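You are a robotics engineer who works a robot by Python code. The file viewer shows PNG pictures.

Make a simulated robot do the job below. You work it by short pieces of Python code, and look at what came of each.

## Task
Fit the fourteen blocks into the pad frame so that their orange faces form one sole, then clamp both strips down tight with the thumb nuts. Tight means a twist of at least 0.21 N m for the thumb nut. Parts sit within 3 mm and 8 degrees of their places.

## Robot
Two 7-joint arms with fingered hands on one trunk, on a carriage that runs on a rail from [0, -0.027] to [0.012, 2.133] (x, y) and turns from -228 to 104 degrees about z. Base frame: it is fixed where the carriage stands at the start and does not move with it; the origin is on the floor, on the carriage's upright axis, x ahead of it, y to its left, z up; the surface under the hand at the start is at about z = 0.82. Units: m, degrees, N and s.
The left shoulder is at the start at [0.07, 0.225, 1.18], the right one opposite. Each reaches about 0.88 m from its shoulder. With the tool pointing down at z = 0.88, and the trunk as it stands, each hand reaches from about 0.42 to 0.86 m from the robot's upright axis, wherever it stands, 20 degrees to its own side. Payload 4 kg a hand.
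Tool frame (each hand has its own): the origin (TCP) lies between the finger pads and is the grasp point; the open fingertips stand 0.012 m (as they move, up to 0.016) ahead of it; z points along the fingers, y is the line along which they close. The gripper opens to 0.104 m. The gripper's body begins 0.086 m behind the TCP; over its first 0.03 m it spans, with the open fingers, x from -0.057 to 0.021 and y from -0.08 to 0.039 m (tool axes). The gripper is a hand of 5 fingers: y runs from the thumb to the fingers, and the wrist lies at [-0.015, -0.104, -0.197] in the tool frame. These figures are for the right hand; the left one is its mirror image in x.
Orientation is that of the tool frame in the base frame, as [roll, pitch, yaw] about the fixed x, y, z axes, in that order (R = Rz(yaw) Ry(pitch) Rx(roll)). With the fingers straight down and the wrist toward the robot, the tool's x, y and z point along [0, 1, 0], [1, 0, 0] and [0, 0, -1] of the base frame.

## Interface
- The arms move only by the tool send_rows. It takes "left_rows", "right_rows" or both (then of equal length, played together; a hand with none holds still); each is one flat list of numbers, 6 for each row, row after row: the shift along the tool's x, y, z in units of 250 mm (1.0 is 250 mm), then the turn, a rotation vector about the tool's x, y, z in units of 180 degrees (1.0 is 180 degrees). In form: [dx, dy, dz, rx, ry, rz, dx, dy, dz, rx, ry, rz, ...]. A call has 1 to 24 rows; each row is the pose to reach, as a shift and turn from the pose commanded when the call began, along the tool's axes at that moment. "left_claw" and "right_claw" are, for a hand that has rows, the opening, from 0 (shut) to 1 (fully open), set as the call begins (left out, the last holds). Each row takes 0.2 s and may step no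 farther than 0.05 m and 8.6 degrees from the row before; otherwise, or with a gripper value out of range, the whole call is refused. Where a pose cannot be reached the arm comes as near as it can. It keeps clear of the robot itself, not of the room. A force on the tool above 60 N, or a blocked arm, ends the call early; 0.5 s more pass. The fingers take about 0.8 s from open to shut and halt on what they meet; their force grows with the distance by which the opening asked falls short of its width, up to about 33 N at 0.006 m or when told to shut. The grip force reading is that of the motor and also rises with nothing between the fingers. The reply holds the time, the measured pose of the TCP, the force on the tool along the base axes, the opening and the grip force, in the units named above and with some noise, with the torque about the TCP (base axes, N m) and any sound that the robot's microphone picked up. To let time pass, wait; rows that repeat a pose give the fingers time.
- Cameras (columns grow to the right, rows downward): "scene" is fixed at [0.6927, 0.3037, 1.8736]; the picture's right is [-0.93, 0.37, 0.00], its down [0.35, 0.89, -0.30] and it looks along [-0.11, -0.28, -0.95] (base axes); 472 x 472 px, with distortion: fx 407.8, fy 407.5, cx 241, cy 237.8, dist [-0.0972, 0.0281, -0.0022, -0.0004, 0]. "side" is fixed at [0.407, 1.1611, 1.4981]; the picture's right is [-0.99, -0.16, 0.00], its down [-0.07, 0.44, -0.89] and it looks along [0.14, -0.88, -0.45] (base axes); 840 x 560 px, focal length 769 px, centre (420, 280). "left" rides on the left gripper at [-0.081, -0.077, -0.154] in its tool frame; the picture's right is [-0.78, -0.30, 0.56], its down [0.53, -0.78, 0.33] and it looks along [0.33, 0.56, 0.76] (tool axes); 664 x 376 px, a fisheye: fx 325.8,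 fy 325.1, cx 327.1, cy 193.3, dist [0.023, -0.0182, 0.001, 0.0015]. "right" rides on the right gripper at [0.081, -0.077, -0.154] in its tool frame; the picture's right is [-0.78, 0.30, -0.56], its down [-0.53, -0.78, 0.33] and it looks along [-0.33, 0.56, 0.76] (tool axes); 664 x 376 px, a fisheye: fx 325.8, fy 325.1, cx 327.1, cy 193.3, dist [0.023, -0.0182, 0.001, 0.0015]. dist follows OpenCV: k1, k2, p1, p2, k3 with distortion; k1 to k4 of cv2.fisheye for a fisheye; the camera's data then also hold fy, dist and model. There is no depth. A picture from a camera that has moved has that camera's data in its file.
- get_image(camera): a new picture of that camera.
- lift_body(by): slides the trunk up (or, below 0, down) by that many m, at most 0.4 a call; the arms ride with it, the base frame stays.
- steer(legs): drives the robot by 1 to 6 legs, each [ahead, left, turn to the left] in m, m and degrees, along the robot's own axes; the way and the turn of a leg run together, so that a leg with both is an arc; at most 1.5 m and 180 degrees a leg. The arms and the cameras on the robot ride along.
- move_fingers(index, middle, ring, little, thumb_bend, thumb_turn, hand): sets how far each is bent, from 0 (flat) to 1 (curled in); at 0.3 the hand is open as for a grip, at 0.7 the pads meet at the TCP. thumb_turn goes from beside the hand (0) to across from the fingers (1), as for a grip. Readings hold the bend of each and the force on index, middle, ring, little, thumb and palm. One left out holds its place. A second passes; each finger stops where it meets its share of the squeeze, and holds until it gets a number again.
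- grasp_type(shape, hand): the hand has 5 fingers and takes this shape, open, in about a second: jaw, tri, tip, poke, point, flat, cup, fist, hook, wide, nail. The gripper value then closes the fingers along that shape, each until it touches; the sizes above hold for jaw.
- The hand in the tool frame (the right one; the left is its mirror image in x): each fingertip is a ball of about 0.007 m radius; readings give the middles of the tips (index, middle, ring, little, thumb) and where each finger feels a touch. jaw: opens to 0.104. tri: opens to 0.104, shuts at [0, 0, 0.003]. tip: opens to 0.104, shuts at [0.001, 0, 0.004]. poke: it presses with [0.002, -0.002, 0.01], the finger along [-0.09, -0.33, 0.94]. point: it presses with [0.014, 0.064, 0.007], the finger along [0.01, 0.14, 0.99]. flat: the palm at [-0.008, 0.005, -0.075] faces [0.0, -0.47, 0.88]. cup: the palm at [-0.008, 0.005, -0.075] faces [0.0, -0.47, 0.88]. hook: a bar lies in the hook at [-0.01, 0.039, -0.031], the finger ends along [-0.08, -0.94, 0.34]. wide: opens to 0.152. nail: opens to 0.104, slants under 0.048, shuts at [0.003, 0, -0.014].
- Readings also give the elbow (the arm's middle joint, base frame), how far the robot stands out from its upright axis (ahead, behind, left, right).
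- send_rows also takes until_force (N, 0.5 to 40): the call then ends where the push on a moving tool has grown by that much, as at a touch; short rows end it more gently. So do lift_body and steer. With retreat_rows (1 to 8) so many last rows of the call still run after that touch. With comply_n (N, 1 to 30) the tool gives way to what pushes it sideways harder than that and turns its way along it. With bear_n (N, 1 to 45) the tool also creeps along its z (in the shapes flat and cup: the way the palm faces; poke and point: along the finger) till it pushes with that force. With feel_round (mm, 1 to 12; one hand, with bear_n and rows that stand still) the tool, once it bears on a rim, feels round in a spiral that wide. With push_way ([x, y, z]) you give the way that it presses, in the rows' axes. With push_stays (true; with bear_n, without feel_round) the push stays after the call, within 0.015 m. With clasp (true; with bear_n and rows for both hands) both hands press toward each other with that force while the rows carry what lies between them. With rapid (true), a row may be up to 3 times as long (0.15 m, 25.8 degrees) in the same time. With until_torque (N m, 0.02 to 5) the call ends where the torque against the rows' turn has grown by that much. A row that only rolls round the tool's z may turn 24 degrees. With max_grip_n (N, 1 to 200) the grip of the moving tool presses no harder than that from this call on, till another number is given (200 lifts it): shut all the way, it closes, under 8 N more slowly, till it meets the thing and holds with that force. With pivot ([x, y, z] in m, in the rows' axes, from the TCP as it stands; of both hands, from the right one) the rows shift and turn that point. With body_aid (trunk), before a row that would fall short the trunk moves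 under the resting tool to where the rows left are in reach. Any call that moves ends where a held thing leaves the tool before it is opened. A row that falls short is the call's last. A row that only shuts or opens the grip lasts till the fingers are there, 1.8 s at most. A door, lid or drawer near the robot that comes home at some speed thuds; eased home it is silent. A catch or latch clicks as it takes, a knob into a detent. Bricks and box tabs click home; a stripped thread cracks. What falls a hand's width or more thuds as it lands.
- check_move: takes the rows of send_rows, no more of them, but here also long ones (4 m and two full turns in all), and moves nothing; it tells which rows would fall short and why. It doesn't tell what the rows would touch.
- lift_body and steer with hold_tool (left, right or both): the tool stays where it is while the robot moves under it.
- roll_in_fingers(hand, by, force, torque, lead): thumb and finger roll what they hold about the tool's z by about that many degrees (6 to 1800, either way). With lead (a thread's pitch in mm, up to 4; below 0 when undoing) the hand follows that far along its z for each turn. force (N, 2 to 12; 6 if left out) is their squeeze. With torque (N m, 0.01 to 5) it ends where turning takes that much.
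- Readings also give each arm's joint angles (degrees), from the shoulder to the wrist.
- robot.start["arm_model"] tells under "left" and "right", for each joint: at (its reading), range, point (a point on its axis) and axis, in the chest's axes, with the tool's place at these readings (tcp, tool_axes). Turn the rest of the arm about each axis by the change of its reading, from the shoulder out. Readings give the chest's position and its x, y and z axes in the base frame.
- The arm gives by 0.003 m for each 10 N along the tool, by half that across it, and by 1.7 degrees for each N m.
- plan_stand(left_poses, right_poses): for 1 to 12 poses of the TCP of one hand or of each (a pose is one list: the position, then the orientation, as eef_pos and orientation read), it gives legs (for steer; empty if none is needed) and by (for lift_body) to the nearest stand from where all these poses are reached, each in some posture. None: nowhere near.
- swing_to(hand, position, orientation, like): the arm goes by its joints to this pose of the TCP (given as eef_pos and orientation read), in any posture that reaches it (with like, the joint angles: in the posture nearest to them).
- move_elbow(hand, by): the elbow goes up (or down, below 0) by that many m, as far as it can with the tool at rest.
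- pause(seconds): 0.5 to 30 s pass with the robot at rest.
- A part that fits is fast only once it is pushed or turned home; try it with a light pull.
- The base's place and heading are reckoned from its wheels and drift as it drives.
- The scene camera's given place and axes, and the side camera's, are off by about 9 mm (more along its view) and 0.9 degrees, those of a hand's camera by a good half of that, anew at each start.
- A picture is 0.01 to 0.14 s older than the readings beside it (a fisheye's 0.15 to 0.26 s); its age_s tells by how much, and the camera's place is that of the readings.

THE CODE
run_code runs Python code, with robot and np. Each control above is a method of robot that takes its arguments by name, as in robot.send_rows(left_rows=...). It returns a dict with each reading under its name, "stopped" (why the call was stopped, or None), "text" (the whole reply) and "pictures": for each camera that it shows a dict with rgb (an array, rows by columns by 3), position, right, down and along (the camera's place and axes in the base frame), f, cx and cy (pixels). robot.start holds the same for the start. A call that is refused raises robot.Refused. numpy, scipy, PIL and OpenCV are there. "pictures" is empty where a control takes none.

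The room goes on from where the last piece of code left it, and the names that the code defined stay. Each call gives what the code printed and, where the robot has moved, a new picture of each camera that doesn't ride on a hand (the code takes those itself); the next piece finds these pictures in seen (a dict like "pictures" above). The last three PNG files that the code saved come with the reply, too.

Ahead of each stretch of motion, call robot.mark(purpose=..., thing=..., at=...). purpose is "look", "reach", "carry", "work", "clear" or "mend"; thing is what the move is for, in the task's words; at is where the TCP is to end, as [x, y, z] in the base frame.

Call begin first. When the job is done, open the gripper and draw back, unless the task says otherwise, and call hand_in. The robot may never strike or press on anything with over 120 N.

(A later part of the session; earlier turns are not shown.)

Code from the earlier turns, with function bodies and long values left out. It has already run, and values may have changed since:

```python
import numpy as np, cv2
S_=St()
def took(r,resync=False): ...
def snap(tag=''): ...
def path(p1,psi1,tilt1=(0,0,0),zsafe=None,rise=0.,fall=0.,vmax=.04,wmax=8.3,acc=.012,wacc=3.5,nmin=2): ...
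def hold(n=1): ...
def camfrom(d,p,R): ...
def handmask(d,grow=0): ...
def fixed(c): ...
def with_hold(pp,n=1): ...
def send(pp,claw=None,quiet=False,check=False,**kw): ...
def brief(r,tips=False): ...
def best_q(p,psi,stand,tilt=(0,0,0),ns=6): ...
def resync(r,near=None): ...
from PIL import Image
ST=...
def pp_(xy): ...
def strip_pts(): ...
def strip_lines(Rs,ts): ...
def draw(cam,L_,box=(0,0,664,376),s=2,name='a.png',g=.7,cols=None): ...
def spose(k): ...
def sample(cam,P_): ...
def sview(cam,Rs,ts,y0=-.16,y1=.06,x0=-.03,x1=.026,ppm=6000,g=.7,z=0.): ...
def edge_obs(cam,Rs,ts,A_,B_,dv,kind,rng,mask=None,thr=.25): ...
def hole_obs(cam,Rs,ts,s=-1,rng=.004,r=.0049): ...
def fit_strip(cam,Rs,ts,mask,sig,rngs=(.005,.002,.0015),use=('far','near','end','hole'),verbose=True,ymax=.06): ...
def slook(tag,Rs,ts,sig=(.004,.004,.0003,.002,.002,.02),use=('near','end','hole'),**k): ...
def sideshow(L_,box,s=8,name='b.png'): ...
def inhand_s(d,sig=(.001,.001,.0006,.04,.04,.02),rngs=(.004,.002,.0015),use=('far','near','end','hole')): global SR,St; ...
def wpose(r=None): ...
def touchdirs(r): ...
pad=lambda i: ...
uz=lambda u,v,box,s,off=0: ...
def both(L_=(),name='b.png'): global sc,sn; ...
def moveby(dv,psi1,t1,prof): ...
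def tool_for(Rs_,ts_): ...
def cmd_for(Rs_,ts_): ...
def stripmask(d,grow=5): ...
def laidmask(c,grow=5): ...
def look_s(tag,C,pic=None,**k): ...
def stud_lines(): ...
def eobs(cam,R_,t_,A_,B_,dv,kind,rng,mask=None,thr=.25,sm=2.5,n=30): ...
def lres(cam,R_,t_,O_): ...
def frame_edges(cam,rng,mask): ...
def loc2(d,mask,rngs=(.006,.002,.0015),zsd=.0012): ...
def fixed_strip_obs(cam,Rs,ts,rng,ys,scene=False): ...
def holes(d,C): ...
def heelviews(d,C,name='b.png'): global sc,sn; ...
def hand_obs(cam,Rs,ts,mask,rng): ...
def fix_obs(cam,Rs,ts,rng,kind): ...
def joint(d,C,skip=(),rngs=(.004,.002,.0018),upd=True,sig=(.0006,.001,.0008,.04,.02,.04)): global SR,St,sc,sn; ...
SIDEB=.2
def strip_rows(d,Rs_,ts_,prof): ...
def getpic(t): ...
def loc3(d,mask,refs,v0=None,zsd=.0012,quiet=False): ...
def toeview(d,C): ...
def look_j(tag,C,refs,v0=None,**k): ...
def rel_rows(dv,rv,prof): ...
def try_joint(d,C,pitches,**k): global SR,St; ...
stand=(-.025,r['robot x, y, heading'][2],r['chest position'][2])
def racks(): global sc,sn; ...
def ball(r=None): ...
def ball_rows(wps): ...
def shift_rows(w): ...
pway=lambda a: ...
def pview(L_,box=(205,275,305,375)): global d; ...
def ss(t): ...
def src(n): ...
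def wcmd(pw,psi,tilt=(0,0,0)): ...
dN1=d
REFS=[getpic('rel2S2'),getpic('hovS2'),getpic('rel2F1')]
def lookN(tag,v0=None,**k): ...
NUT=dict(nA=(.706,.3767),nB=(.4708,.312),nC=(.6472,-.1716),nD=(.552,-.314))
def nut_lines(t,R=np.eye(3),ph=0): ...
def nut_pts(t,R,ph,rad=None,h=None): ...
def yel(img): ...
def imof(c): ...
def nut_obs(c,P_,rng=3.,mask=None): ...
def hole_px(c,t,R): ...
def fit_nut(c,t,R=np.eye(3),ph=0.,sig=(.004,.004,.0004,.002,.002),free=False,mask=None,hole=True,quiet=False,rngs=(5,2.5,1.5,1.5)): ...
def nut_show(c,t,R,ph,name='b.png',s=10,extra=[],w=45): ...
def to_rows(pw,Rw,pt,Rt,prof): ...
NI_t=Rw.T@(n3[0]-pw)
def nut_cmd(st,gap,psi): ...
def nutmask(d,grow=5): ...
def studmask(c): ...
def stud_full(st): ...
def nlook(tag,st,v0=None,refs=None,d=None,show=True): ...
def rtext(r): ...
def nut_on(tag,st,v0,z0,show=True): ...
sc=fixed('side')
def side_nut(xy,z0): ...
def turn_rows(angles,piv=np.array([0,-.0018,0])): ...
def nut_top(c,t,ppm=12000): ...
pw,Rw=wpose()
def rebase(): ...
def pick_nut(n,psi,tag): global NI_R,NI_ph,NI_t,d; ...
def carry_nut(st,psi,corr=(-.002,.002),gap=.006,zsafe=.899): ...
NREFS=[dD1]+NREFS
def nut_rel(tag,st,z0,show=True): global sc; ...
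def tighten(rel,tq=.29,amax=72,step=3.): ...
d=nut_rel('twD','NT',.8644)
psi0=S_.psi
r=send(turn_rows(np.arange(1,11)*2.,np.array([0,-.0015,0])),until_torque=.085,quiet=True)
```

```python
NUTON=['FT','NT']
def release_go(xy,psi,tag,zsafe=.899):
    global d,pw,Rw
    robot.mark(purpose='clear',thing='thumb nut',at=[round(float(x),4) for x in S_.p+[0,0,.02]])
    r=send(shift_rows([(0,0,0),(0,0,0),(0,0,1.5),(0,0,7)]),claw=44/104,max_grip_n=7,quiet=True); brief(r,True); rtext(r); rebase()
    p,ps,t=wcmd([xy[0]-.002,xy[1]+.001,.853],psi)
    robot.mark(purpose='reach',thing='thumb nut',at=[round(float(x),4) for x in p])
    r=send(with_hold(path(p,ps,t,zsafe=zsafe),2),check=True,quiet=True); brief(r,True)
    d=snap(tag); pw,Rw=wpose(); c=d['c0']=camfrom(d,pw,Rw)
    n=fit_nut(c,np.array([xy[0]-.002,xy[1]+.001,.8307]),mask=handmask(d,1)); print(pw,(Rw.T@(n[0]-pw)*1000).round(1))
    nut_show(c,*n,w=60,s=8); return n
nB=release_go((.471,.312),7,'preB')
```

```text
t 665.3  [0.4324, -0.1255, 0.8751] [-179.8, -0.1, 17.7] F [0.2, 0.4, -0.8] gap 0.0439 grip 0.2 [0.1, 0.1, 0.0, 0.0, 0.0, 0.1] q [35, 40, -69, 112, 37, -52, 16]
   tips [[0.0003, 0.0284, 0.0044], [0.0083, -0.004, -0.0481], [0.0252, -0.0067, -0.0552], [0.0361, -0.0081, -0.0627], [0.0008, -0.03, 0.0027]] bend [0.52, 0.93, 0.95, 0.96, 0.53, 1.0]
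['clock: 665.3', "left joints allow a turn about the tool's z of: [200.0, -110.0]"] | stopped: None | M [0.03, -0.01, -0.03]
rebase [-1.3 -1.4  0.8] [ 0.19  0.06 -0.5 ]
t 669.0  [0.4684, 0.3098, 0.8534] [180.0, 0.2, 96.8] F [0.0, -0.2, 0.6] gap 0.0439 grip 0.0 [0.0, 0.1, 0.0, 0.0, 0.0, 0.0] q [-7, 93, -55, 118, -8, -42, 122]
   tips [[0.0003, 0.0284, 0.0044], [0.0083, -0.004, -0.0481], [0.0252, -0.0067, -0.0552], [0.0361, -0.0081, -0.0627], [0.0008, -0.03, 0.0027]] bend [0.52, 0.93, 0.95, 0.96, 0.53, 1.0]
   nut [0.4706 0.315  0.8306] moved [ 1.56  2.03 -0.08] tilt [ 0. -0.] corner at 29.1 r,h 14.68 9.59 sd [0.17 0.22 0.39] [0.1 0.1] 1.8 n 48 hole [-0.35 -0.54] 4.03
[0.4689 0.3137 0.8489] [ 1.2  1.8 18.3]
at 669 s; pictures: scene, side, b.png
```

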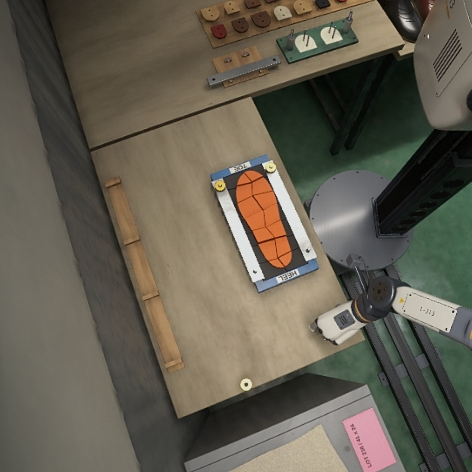

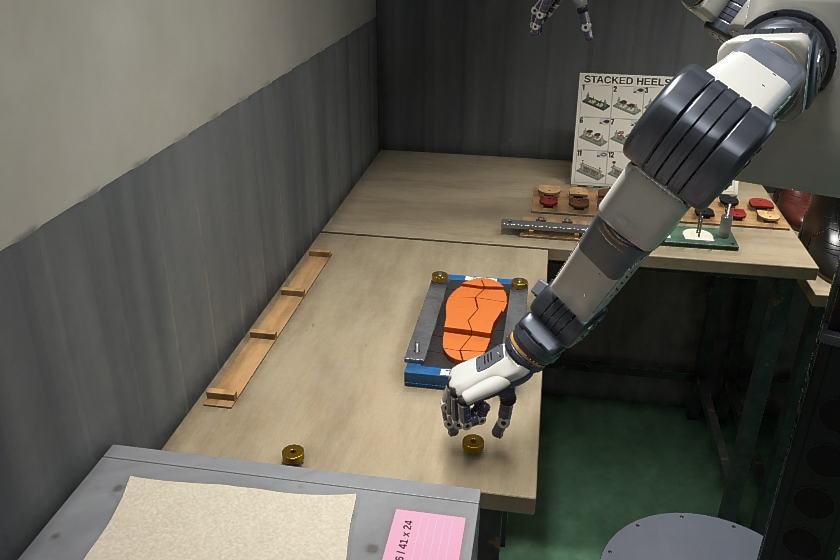

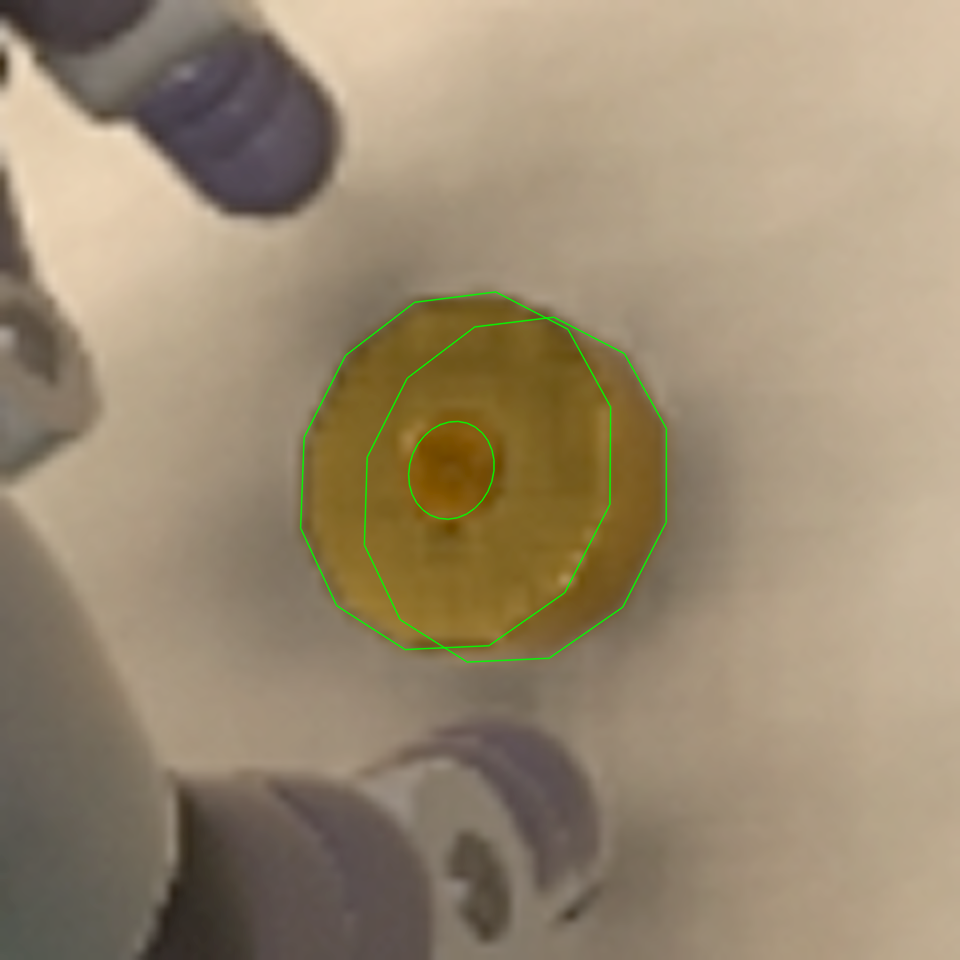

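```python
robot.mark(purpose='reach',thing='thumb nut',at=[.471,.311,.834])
n3=pick_nut(nB,13,'gripB')
assert abs(NI_t[0])<.003 and S_.r['left_grasp_force']>4
r=carry_nut('NH',13,gap=.005)
d=nlook('hovB','NH',v0=[.002,-.002,0,0,0,0],refs=[getpic('relN'),dN1]+REFS)
_=draw(d['loc'],stud_full('NH')+stud_full('FH'),(0,0,664,376),2,'c.png')
```

```text
move [  2.8   1.6 -19.7] [0.2  0.03 6.22]
t 672.1  [0.4726, 0.3089, 0.8335] [-179.6, -0.1, 102.9] F [0.5, -0.4, 0.3] gap 0.0258 grip 7.1 [6.9, 0.0, 0.0, 0.1, 6.6, 0.1] q [-6, 88, -54, 116, -3, -47, 120]
   tips [[0.0006, 0.018, 0.0042], [0.0089, -0.0037, -0.0549], [0.025, -0.0073, -0.0614], [0.0368, -0.0072, -0.0674], [0.0006, -0.0217, 0.0027]] bend [0.61, 0.98, 0.99, 1.0, 0.6, 1.0]
   finger 0 touch from ball centre (world mm) [-3.6 -1.3  0.1] elev 2.0
   finger 4 touch from ball centre (world mm) [ 5.4 -0.5 -0.8] elev -9.0
   nut [0.4717 0.3121 0.8305] moved [ 1.14 -2.93 -0.11] tilt [0. 0.] corner at 1.5 r,h 14.64 9.71 sd [0.19 0.26 0.39] [0.1 0.1] 2.5 n 31 hole [ 0.46 -0.4 ] 4.21
[0.4731 0.3128 0.829 ] [-0.4 -1.6 -1.5]
t 675.1  [0.4311, 0.1268, 0.891] [-179.7, -0.1, 102.9] F [0.4, -0.1, -0.8] gap 0.0235 grip 6.9 [6.8, 0.0, 0.1, 0.0, 6.6, 0.0] q [6, 64, -53, 134, 2, -87, 101]
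   tips [[0.0005, 0.0183, 0.0038], [0.0083, -0.0031, -0.0577], [0.0251, -0.0045, -0.0647], [0.0367, -0.0059, -0.0698], [0.0, -0.0208, 0.0032]] bend [0.6, 1.0, 1.0, 1.0, 0.6, 1.0]
hovB seen-meas [ 1.54 -1.73 -0.58] [-0.05  0.02 -0.04] sd [0.3  0.22 0.41] n 68 med 0.19
   nut bottom - stud top (mm) [-0.7   0.98  4.52] tilt [-0.  -0.1]
at 675 s; pictures: scene, side, b.png, a.png, c.png
```

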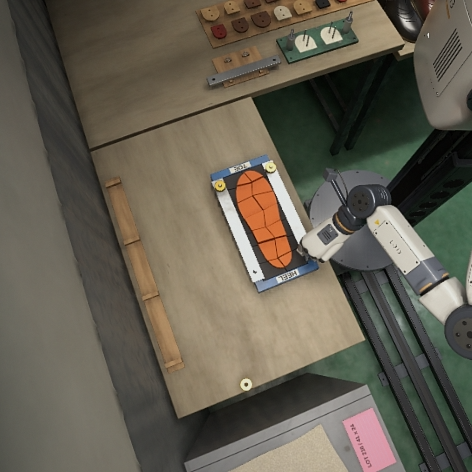

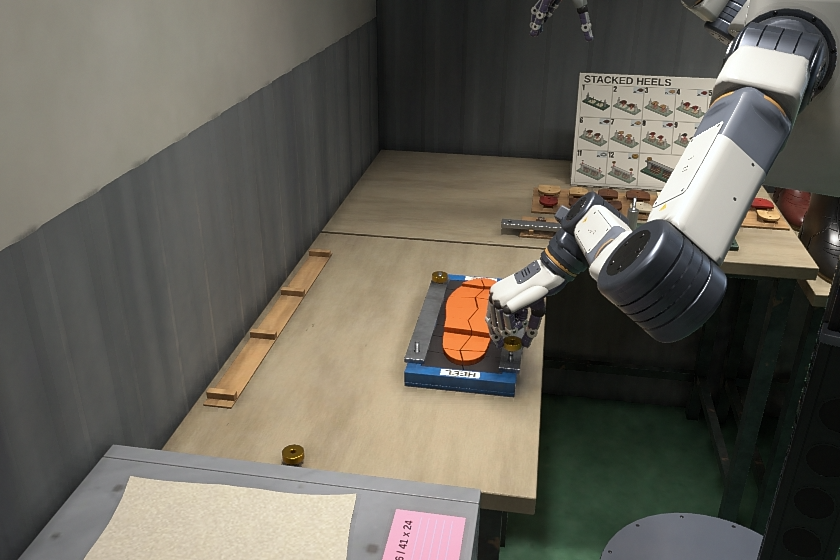

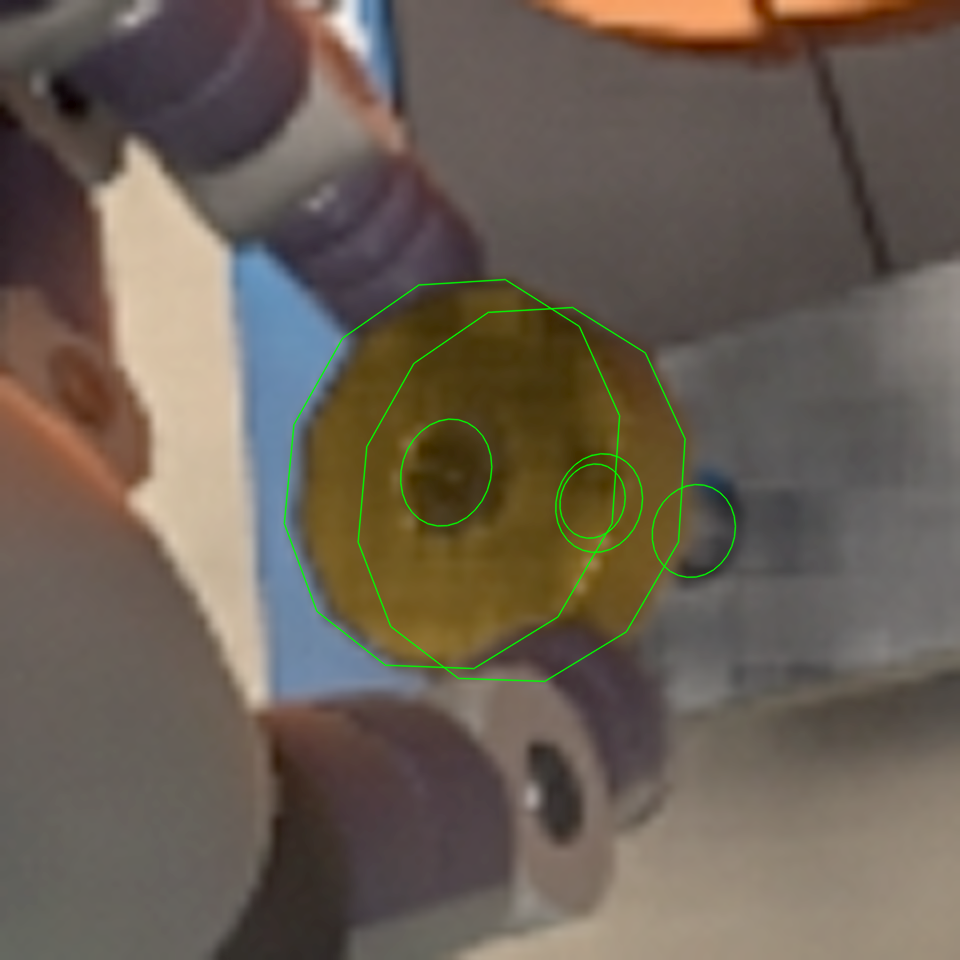

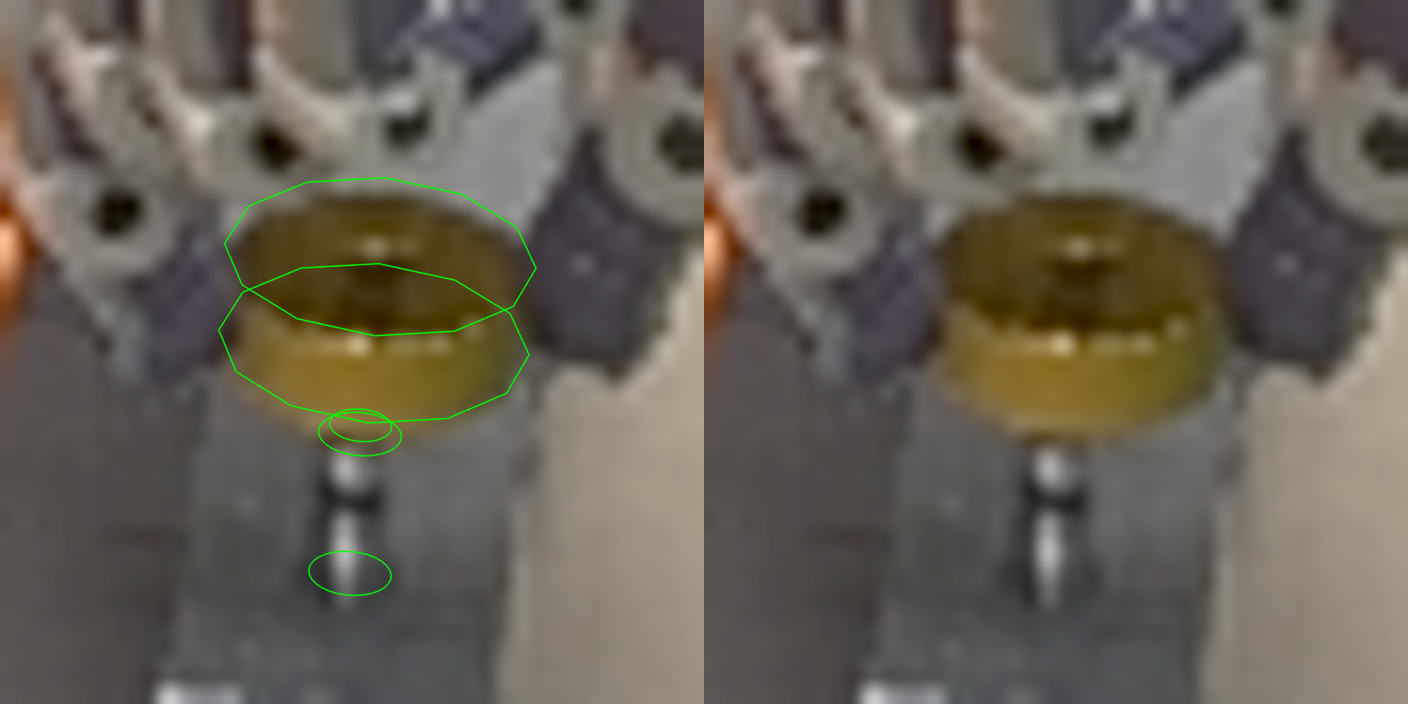

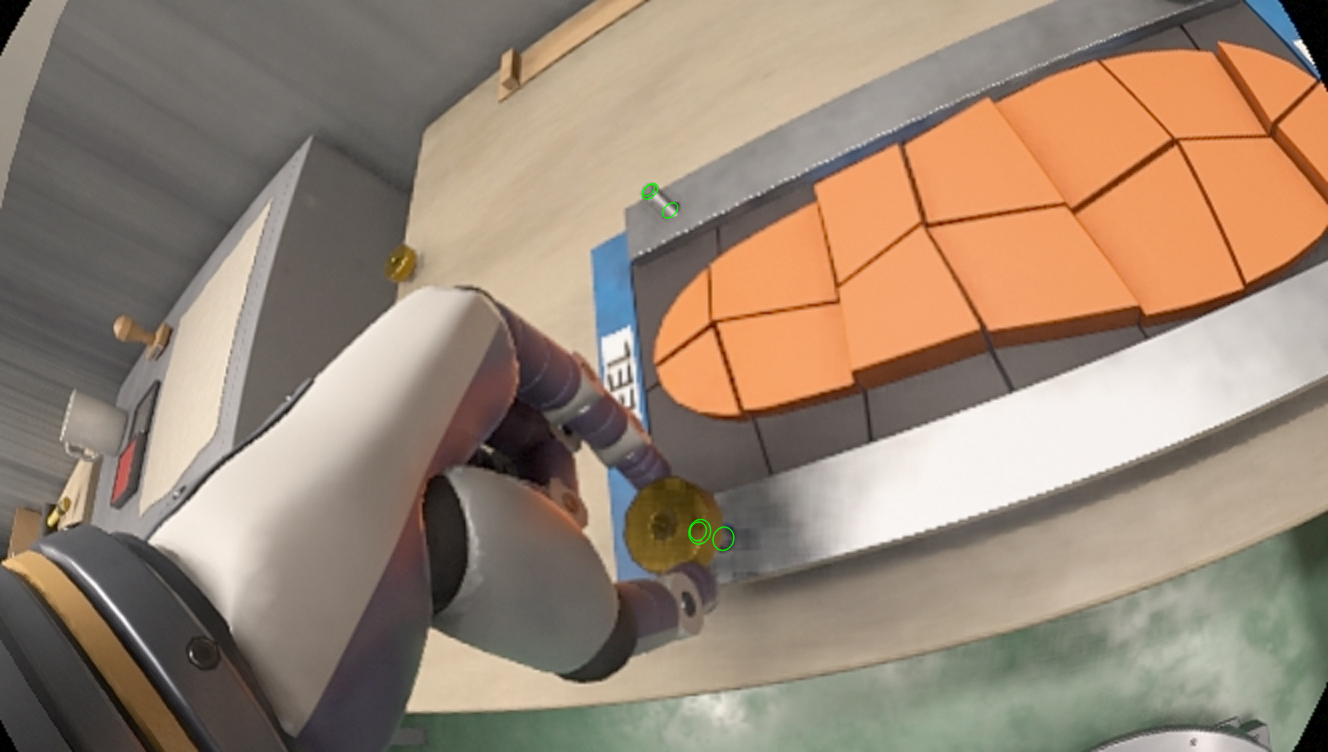

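```python
dB1=d; NREFS=[dB1]+NREFS
robot.mark(purpose='carry',thing='thumb nut',at=[.432,.126,.874])
r=send(shift_rows([(.6,-.7,-.5),(.85,-1,-1.5),(.85,-1,-2.5)]),quiet=True)
r=send(shift_rows([(0,0,-z) for z in (.5,1.2,2.2,3.2,4.2,5,5.5,5.5,5.5,5.5,5.5)]),bear_n=2.5,quiet=True); brief(r,True); touchdirs(r); print(r['left_mean force'])
d=nlook('setB','NH',v0=dB1['v'])
```

```text
t 678.5  [0.4327, 0.1252, 0.8751] [-179.9, -0.1, 102.9] F [0.6, 1.1, 0.7] gap 0.0233 grip 6.7 [6.6, 0.0, 0.1, 0.0, 6.3, 0.0] q [6, 62, -54, 132, 1, -85, 101]
   tips [[-0.0004, 0.0176, 0.0041], [0.0078, -0.0016, -0.0577], [0.0251, -0.0045, -0.0647], [0.0367, -0.0059, -0.0698], [0.0011, -0.021, 0.0025]] bend [0.6, 1.0, 1.0, 1.0, 0.6, 1.0]
   finger 0 touch from ball centre (world mm) [-3.7  0.3 -0.7] elev -11.0
   finger 4 touch from ball centre (world mm) [ 5.8 -1.1 -0.9] elev -9.0
[0.09, 0.84, -0.3]
setB seen-meas [ 0.76 -1.52 -0.48] [-0.09  0.12 -0.04] sd [0.13 0.12 0.24] n 150 med 0.03
   nut bottom - stud top (mm) [  0.14  -0.41 -11.28] tilt [-0.  -0.2]
at 679 s; pictures: scene, side, b.png, a.png
```

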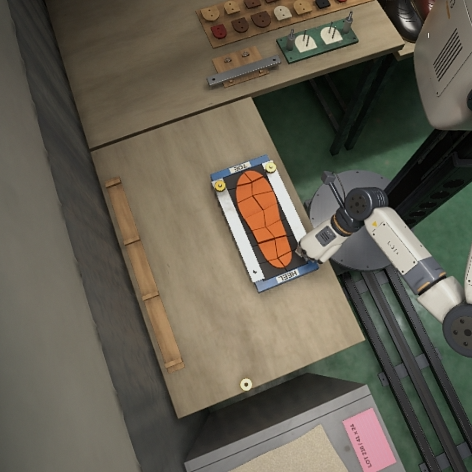

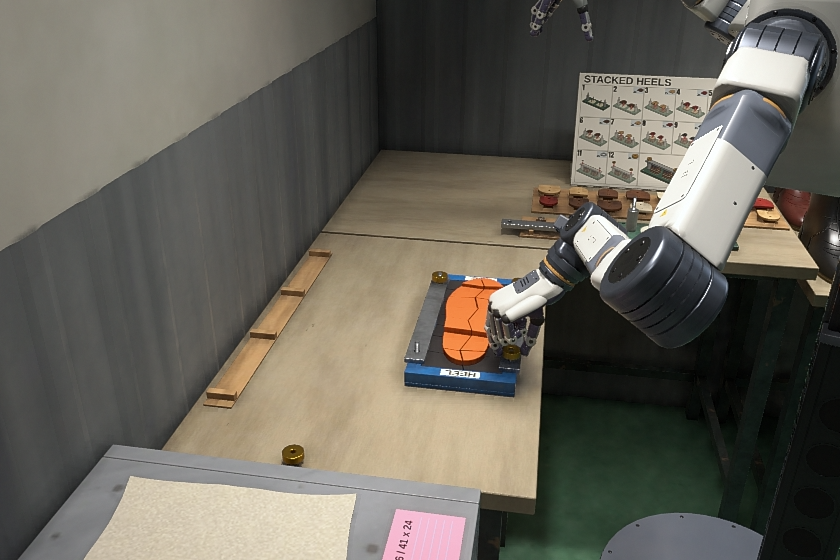

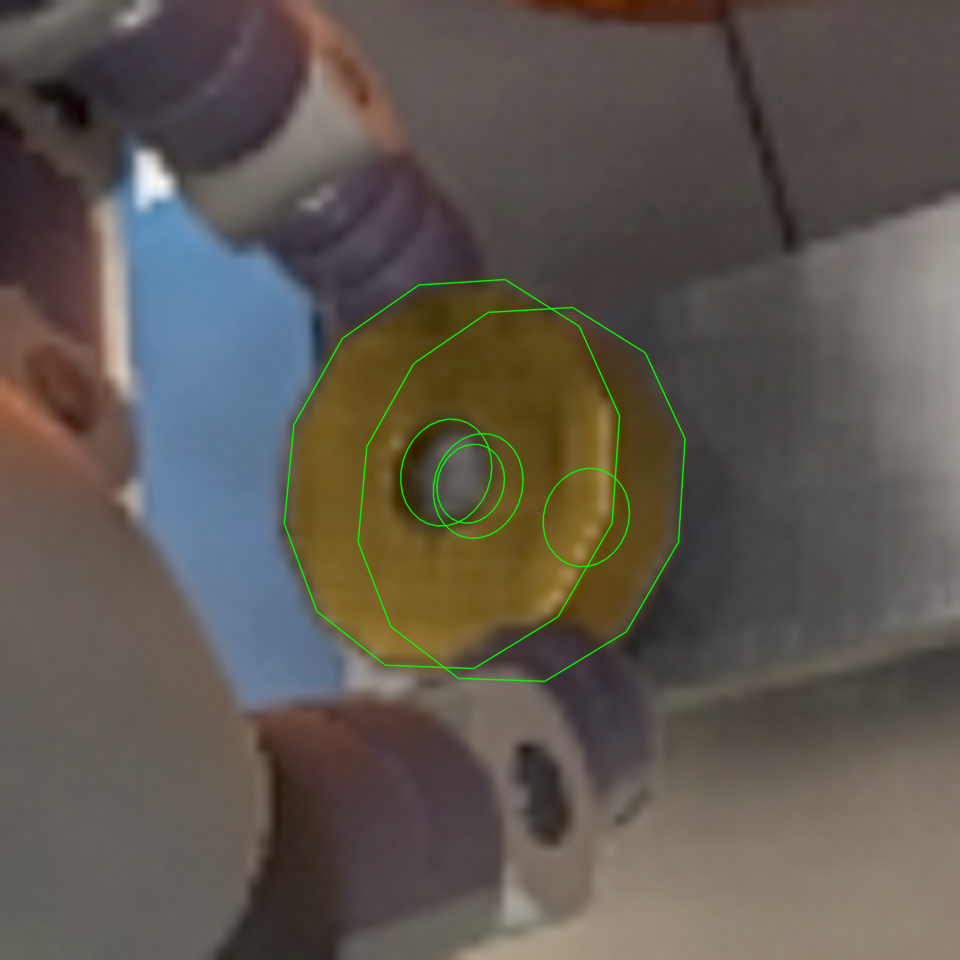

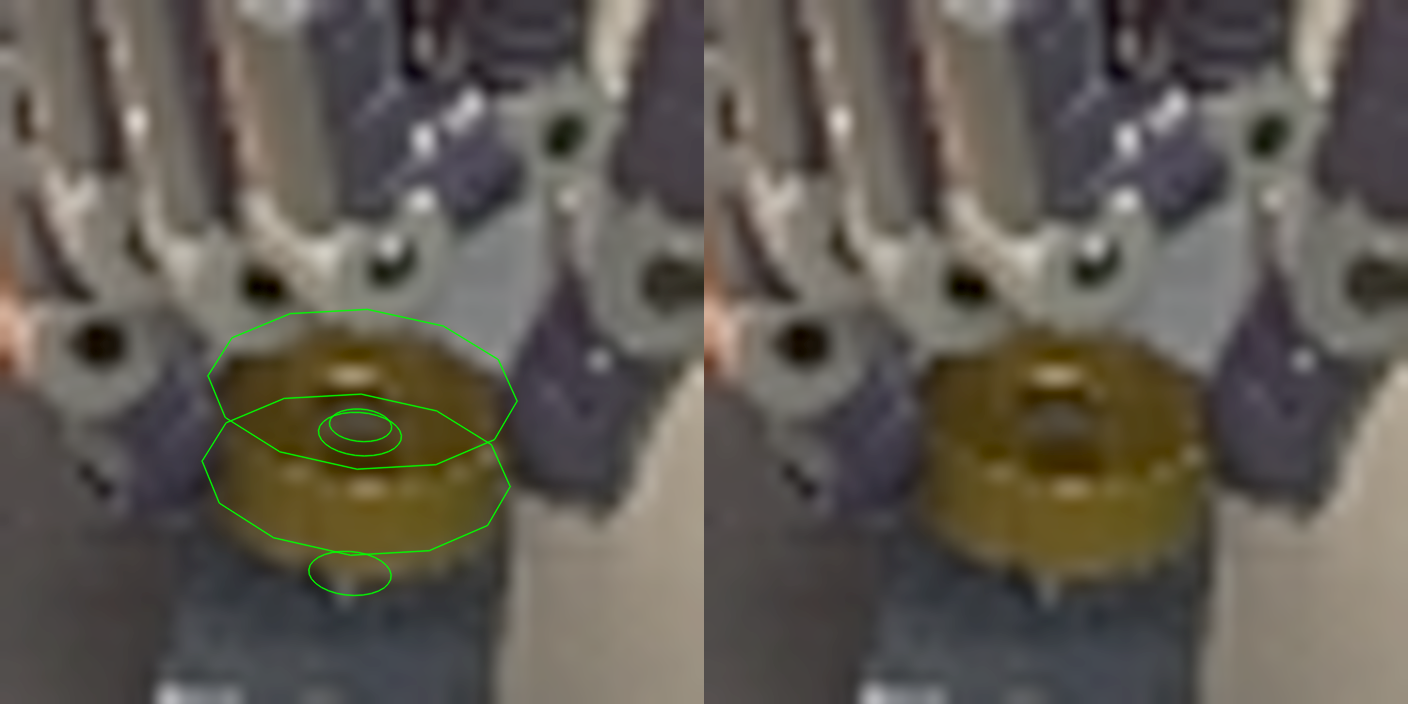

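```python
dB2=d
robot.mark(purpose='work',thing='thumb nut',at=[.4327,.125,.868])
r=took(robot.roll_in_fingers(hand='left',by=1440,lead=1.5,torque=.08,force=7)); resync(r); brief(r,True); rtext(r)
d=nut_rel('roll1B','NH',.865)
```

```text
t 733.9 STOP the twist at the wrist rose to the torque asked for [0.4324, 0.1267, 0.8683] [-179.8, -0.1, 103.0] F [0.2, -0.4, 0.2] gap 0.0261 grip 0.1 [0.1, 0.1, 0.1, 0.1, 0.1, 0.0] q [5, 62, -54, 131, 0, -85, 101]
   tips [[-0.0101, 0.0204, 0.0052], [0.0081, -0.0032, -0.0515], [0.025, -0.006, -0.0593], [0.0371, -0.0069, -0.0653], [0.0099, -0.0208, 0.0034]] bend [0.59, 0.95, 0.97, 0.98, 0.63, 1.0]
    fingers rolled: 1094.0 | strokes: 28 | stopped: the twist at the wrist rose to the torque asked for
['clock: 733.9', 'fingers rolled: 1094.0', 'strokes: 28', 'stopped: the twist at the wrist rose to the torque asked for'] | stopped: the twist at the wrist rose to the torque asked for | M [0.01, 0.0, 0.0]
   nut [0.432  0.1273 0.864 ] moved [-0.38 -0.   -1.04] tilt [ 0. -0.] corner at 17.1 r,h 14.58 9.6 sd [0.37 0.2  0.49] [0.1 0.1] 8.9 n 21 hole [-0.11 -1.22] 4.59
   nut [0.4322 0.132  0.864 ] moved [ 1.84  2.73 -0.  ] tilt [0. 0.] corner at 14.2 r,h 14.7 9.69 sd [0.14 0.18 0.1 ] [0.1 0.1] 2.5 n 28 hole [ 1.41 -1.7 ] 4.21
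   top z 0.8640 in tool [ 1.5 -0.3 -0.2]
at 734 s; pictures: scene, side, b.png, a.png
```

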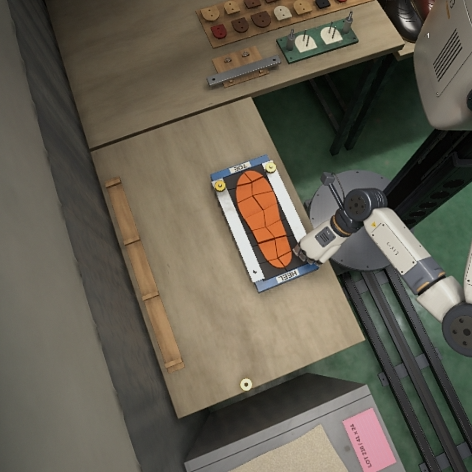

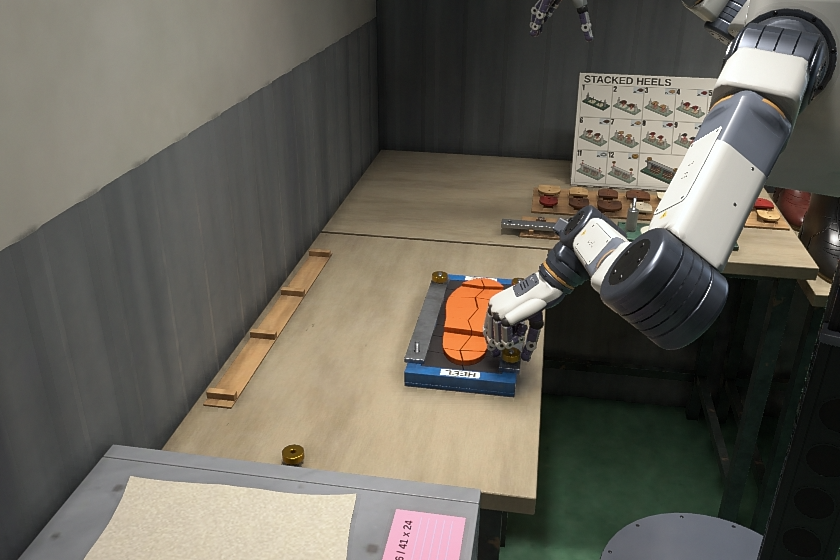

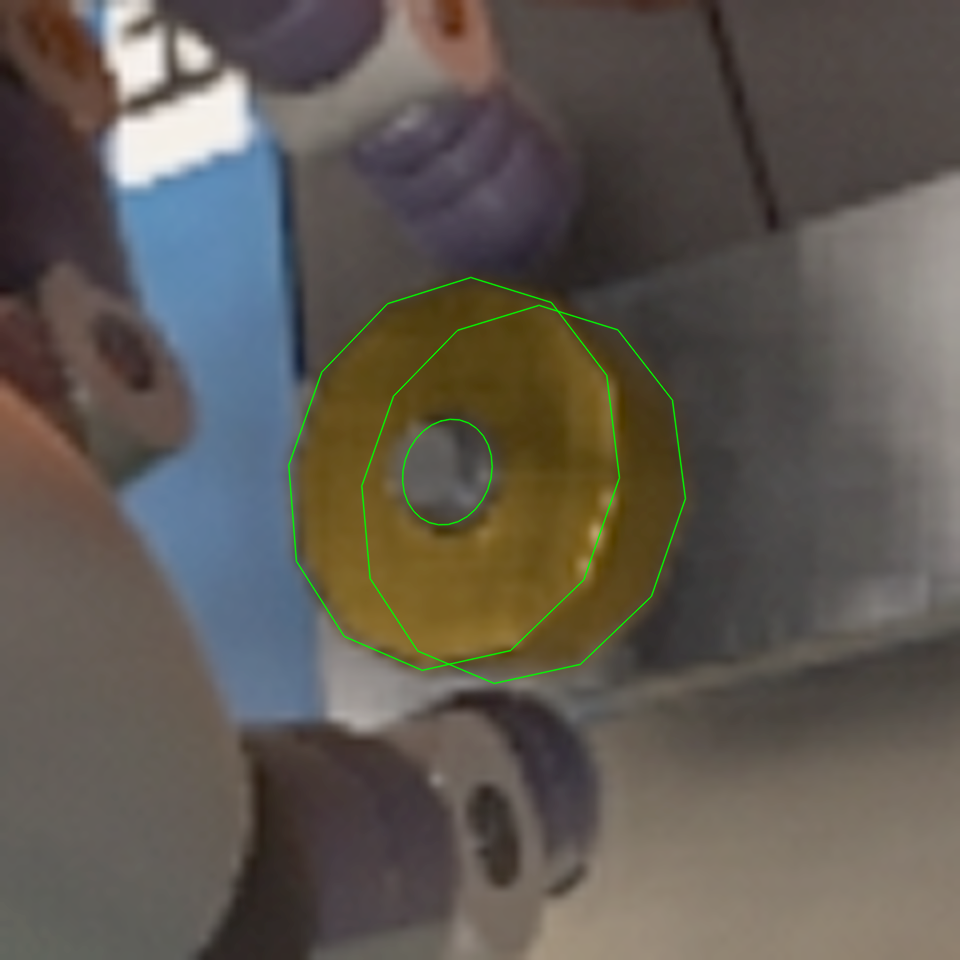

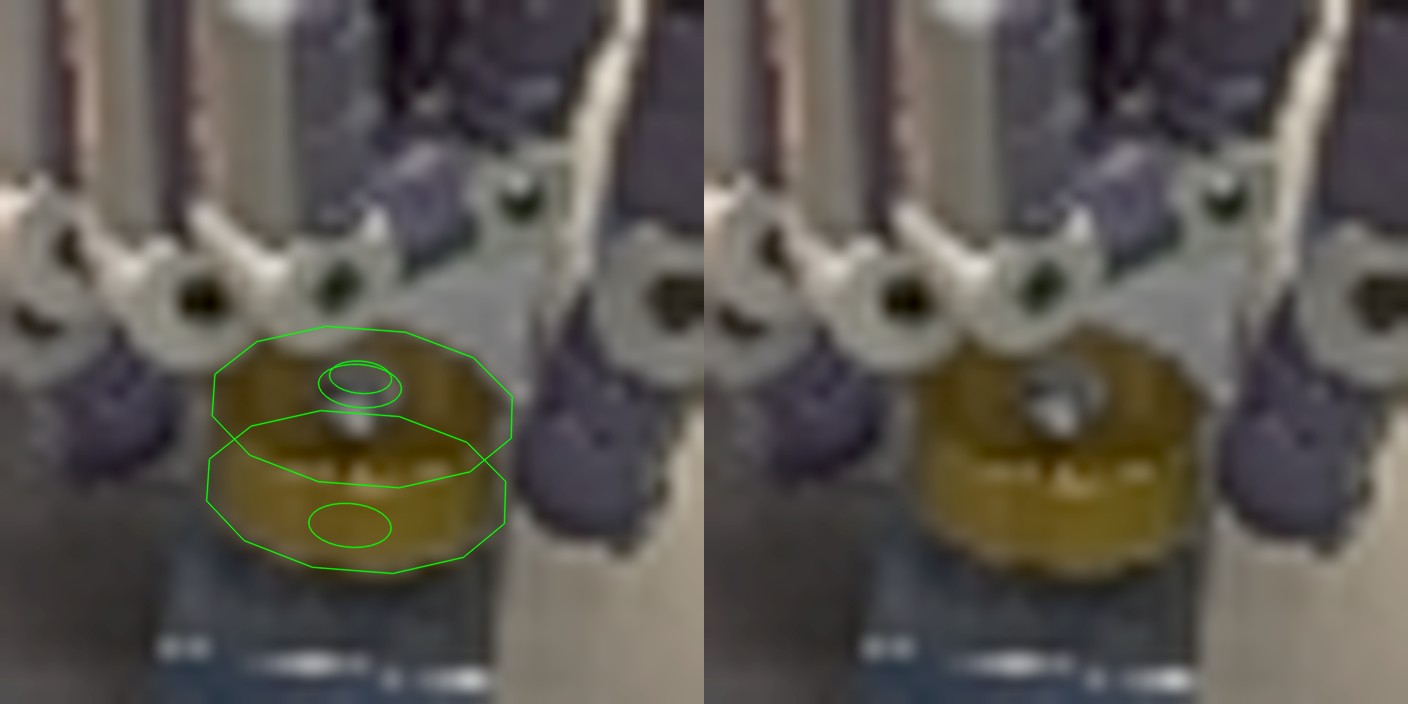

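```python
def tighten(rel,target=.31,amax=66,step=2.75):
    pw,Rw=wpose(); dv=Rw@(np.array(rel)-[0,-1.5,-1.5]); print('recentre',dv.round(1))
    r=send(shift_rows([dv*.6,dv]),claw=39/104,quiet=True)
    r=send(hold(5),claw=0,max_grip_n=20,quiet=True); brief(r,True); M0=r['left_moment']; print('M0',M0)
    tq=float(np.clip(target-M0[2],.15,.38))
    psi0=S_.psi; r=send(turn_rows(np.arange(1,int(amax/step)+1)*step,np.array([0,-.0015,0])),until_torque=tq,quiet=True); brief(r,True); rtext(r); print('asked',tq,'turned',round(psi0-S_.psi,1)); touchdirs(r)
    return r
r=tighten((1.1,-.7,-.7))
d=nut_rel('twB','NH',.864)
```

```text
recentre [ 0.5  1.3 -0.8]
t 737.2  [0.4319, 0.128, 0.8682] [-179.9, 0.0, 103.0] F [-2.1, 3.1, 0.4] gap 0.0243 grip 20.5 [15.5, 0.0, 0.0, 0.0, 17.0, 0.0] q [5, 62, -54, 131, 0, -84, 102]
   tips [[-0.0064, 0.0163, 0.0046], [0.0089, -0.003, -0.0565], [0.0246, -0.006, -0.0638], [0.0363, -0.0068, -0.0689], [-0.0011, -0.0214, 0.0033]] bend [0.63, 1.0, 1.0, 1.0, 0.59, 1.0]
M0 [0.03, 0.0, 0.06]
t 742.3 STOP stopped in row 17 (left hand): the torque grew by the amount asked; th [0.4338, 0.1234, 0.8672] [179.8, -0.3, 58.5] F [-0.8, -0.3, -0.3] gap 0.0226 grip 20.1 [19.1, 0.0, 0.0, 0.0, 20.0, 0.0] q [7, 78, -59, 128, 2, -43, 74]
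   tips [[-0.0007, 0.016, 0.0041], [0.0094, -0.0021, -0.0592], [0.0255, -0.0043, -0.0655], [0.037, -0.0052, -0.0716], [-0.0022, -0.0212, 0.0021]] bend [0.63, 1.0, 1.0, 1.0, 0.59, 1.0]
['clock: 742.3', "left joints allow a turn about the tool's z of: [20.0, -110.0]", 'stopped in row 17 (left hand): the torque grew by the amount asked; the commanded pose is now the measured one'] | stopped: stopped in row 17 (left hand): the torque grew by the amount asked; the commanded pose is now the measured one | M [-0.01, 0.01, 0.3]
asked 0.25 turned 44.5
   finger 0 touch from ball centre (world mm) [-4.1  0.9  0.4] elev 5.0
   finger 4 touch from ball centre (world mm) [ 4.5 -2.6  0.4] elev 5.0
   nut [0.4323 0.1273 0.864 ] moved [-0.11 -0.    0.04] tilt [0. 0.] corner at 21.2 r,h 14.7 9.61 sd [0.49 0.2  0.4 ] [0.1 0.1] 17.5 n 17 hole [-0.8   0.18] 4.69
   nut [0.4327 0.1289 0.864 ] moved [ 2.3  -0.38 -0.  ] tilt [0. 0.] corner at 3.2 r,h 14.69 9.64 sd [0.19 0.19 0.1 ] [0.1 0.1] 3.0 n 24 hole [ 0.94 -0.97] 4.06
   top z 0.8640 in tool [ 0.5 -2.2 -1.4]
at 742 s; pictures: scene, side, b.png, a.png
```

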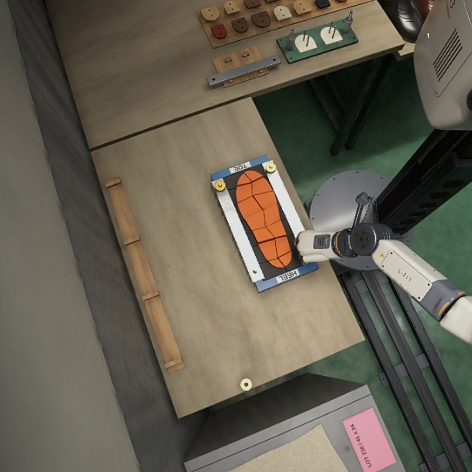

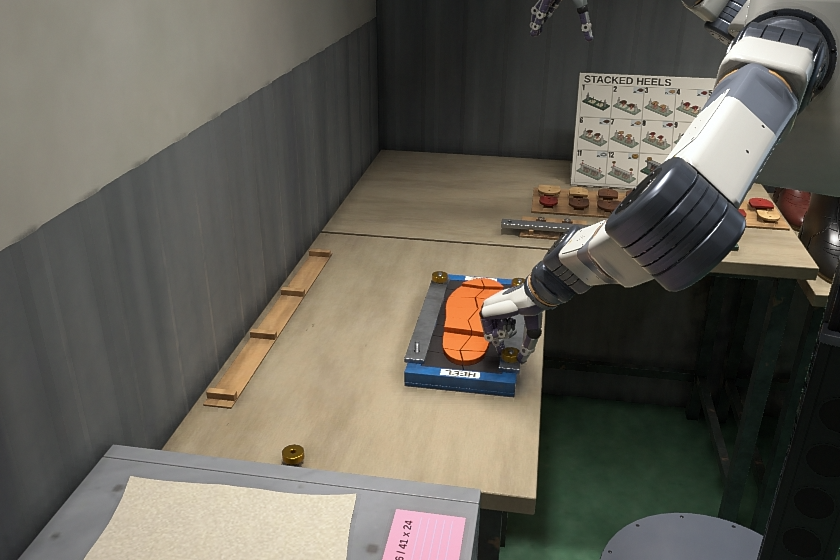

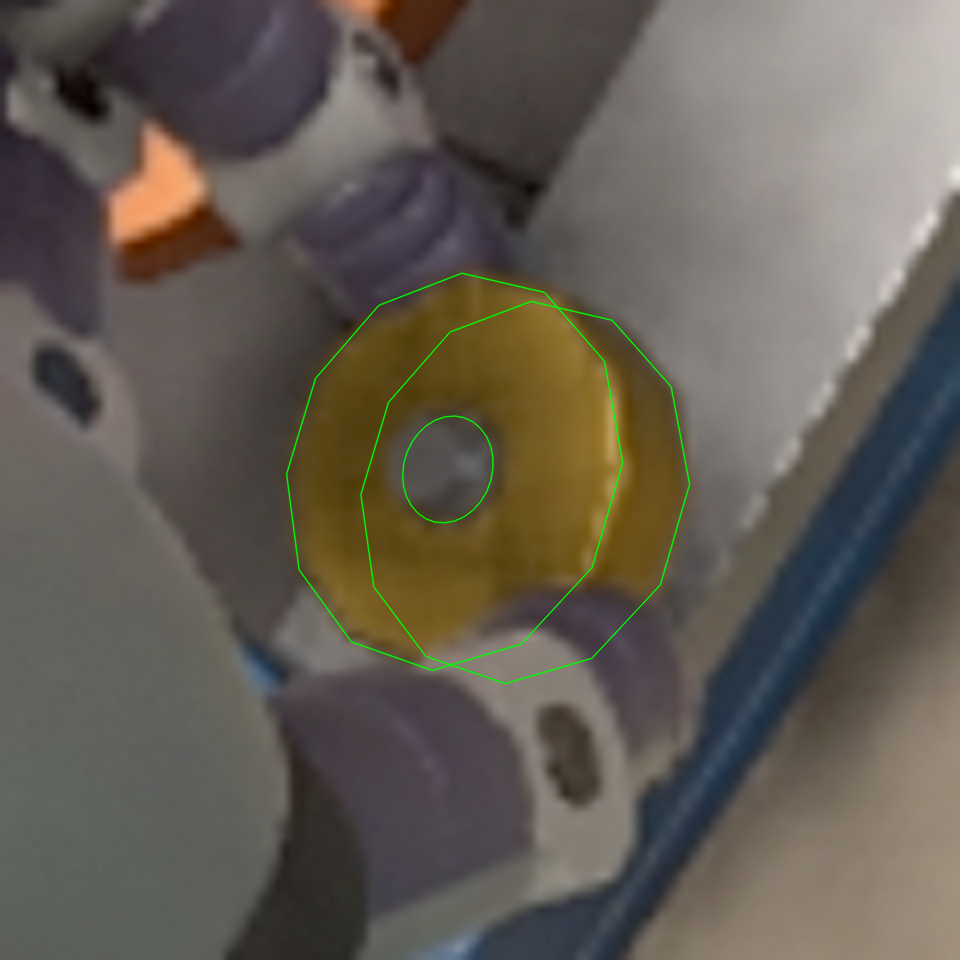

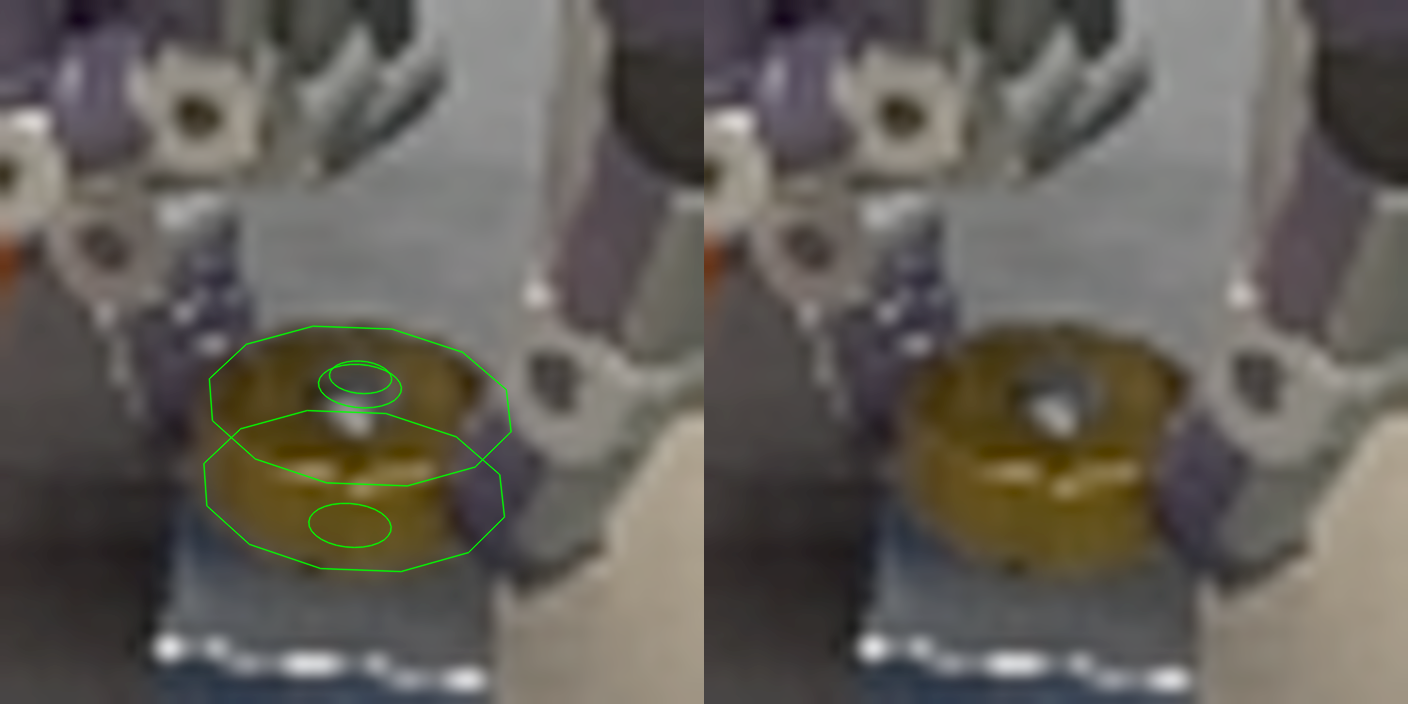

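```python
NUTON=['FT','NT','NH']
nA=release_go((.7064,.3767),25,'preA')
```

```text
t 744.1  [0.4328, 0.1246, 0.8743] [179.8, -0.2, 58.0] F [0.2, 0.3, -0.4] gap 0.0453 grip 0.1 [0.0, 0.1, 0.0, 0.0, 0.0, 0.1] q [7, 78, -58, 129, 3, -43, 73]
   tips [[-0.0004, 0.0285, 0.004], [0.0092, -0.0034, -0.0479], [0.025, -0.0073, -0.0567], [0.0358, -0.0091, -0.0619], [0.0004, -0.0307, 0.0034]] bend [0.52, 0.93, 0.95, 0.96, 0.52, 1.0]
['clock: 744.1', "left joints allow a turn about the tool's z of: [20.0, -80.0]"] | stopped: None | M [0.01, 0.01, -0.01]
rebase [-0.5 -0.2 -1.8] [-0.09  0.05 -0.5 ]
t 747.3  [0.7036, 0.375, 0.858] [179.9, -0.1, 114.9] F [0.2, -0.1, -0.4] gap 0.0453 grip 0.1 [0.1, 0.1, 0.0, 0.0, 0.1, 0.1] q [26, 68, -48, 73, 38, -44, 68]
   tips [[-0.0004, 0.0285, 0.004], [0.0092, -0.0034, -0.0479], [0.025, -0.0073, -0.0567], [0.0358, -0.0091, -0.0619], [0.0004, -0.0307, 0.0034]] bend [0.52, 0.93, 0.95, 0.96, 0.52, 1.0]
   nut [0.7059 0.3781 0.8307] moved [1.48 0.35 0.01] tilt [ 0. -0.] corner at 10.7 r,h 14.96 9.66 sd [0.11 0.25 0.39] [0.1 0.1] 2.0 n 54 hole [-0.05 -1.01] 4.54
[0.7042 0.3789 0.8535] [-1.5  1.2 22.8]
at 747 s; pictures: scene, side, b.png
```

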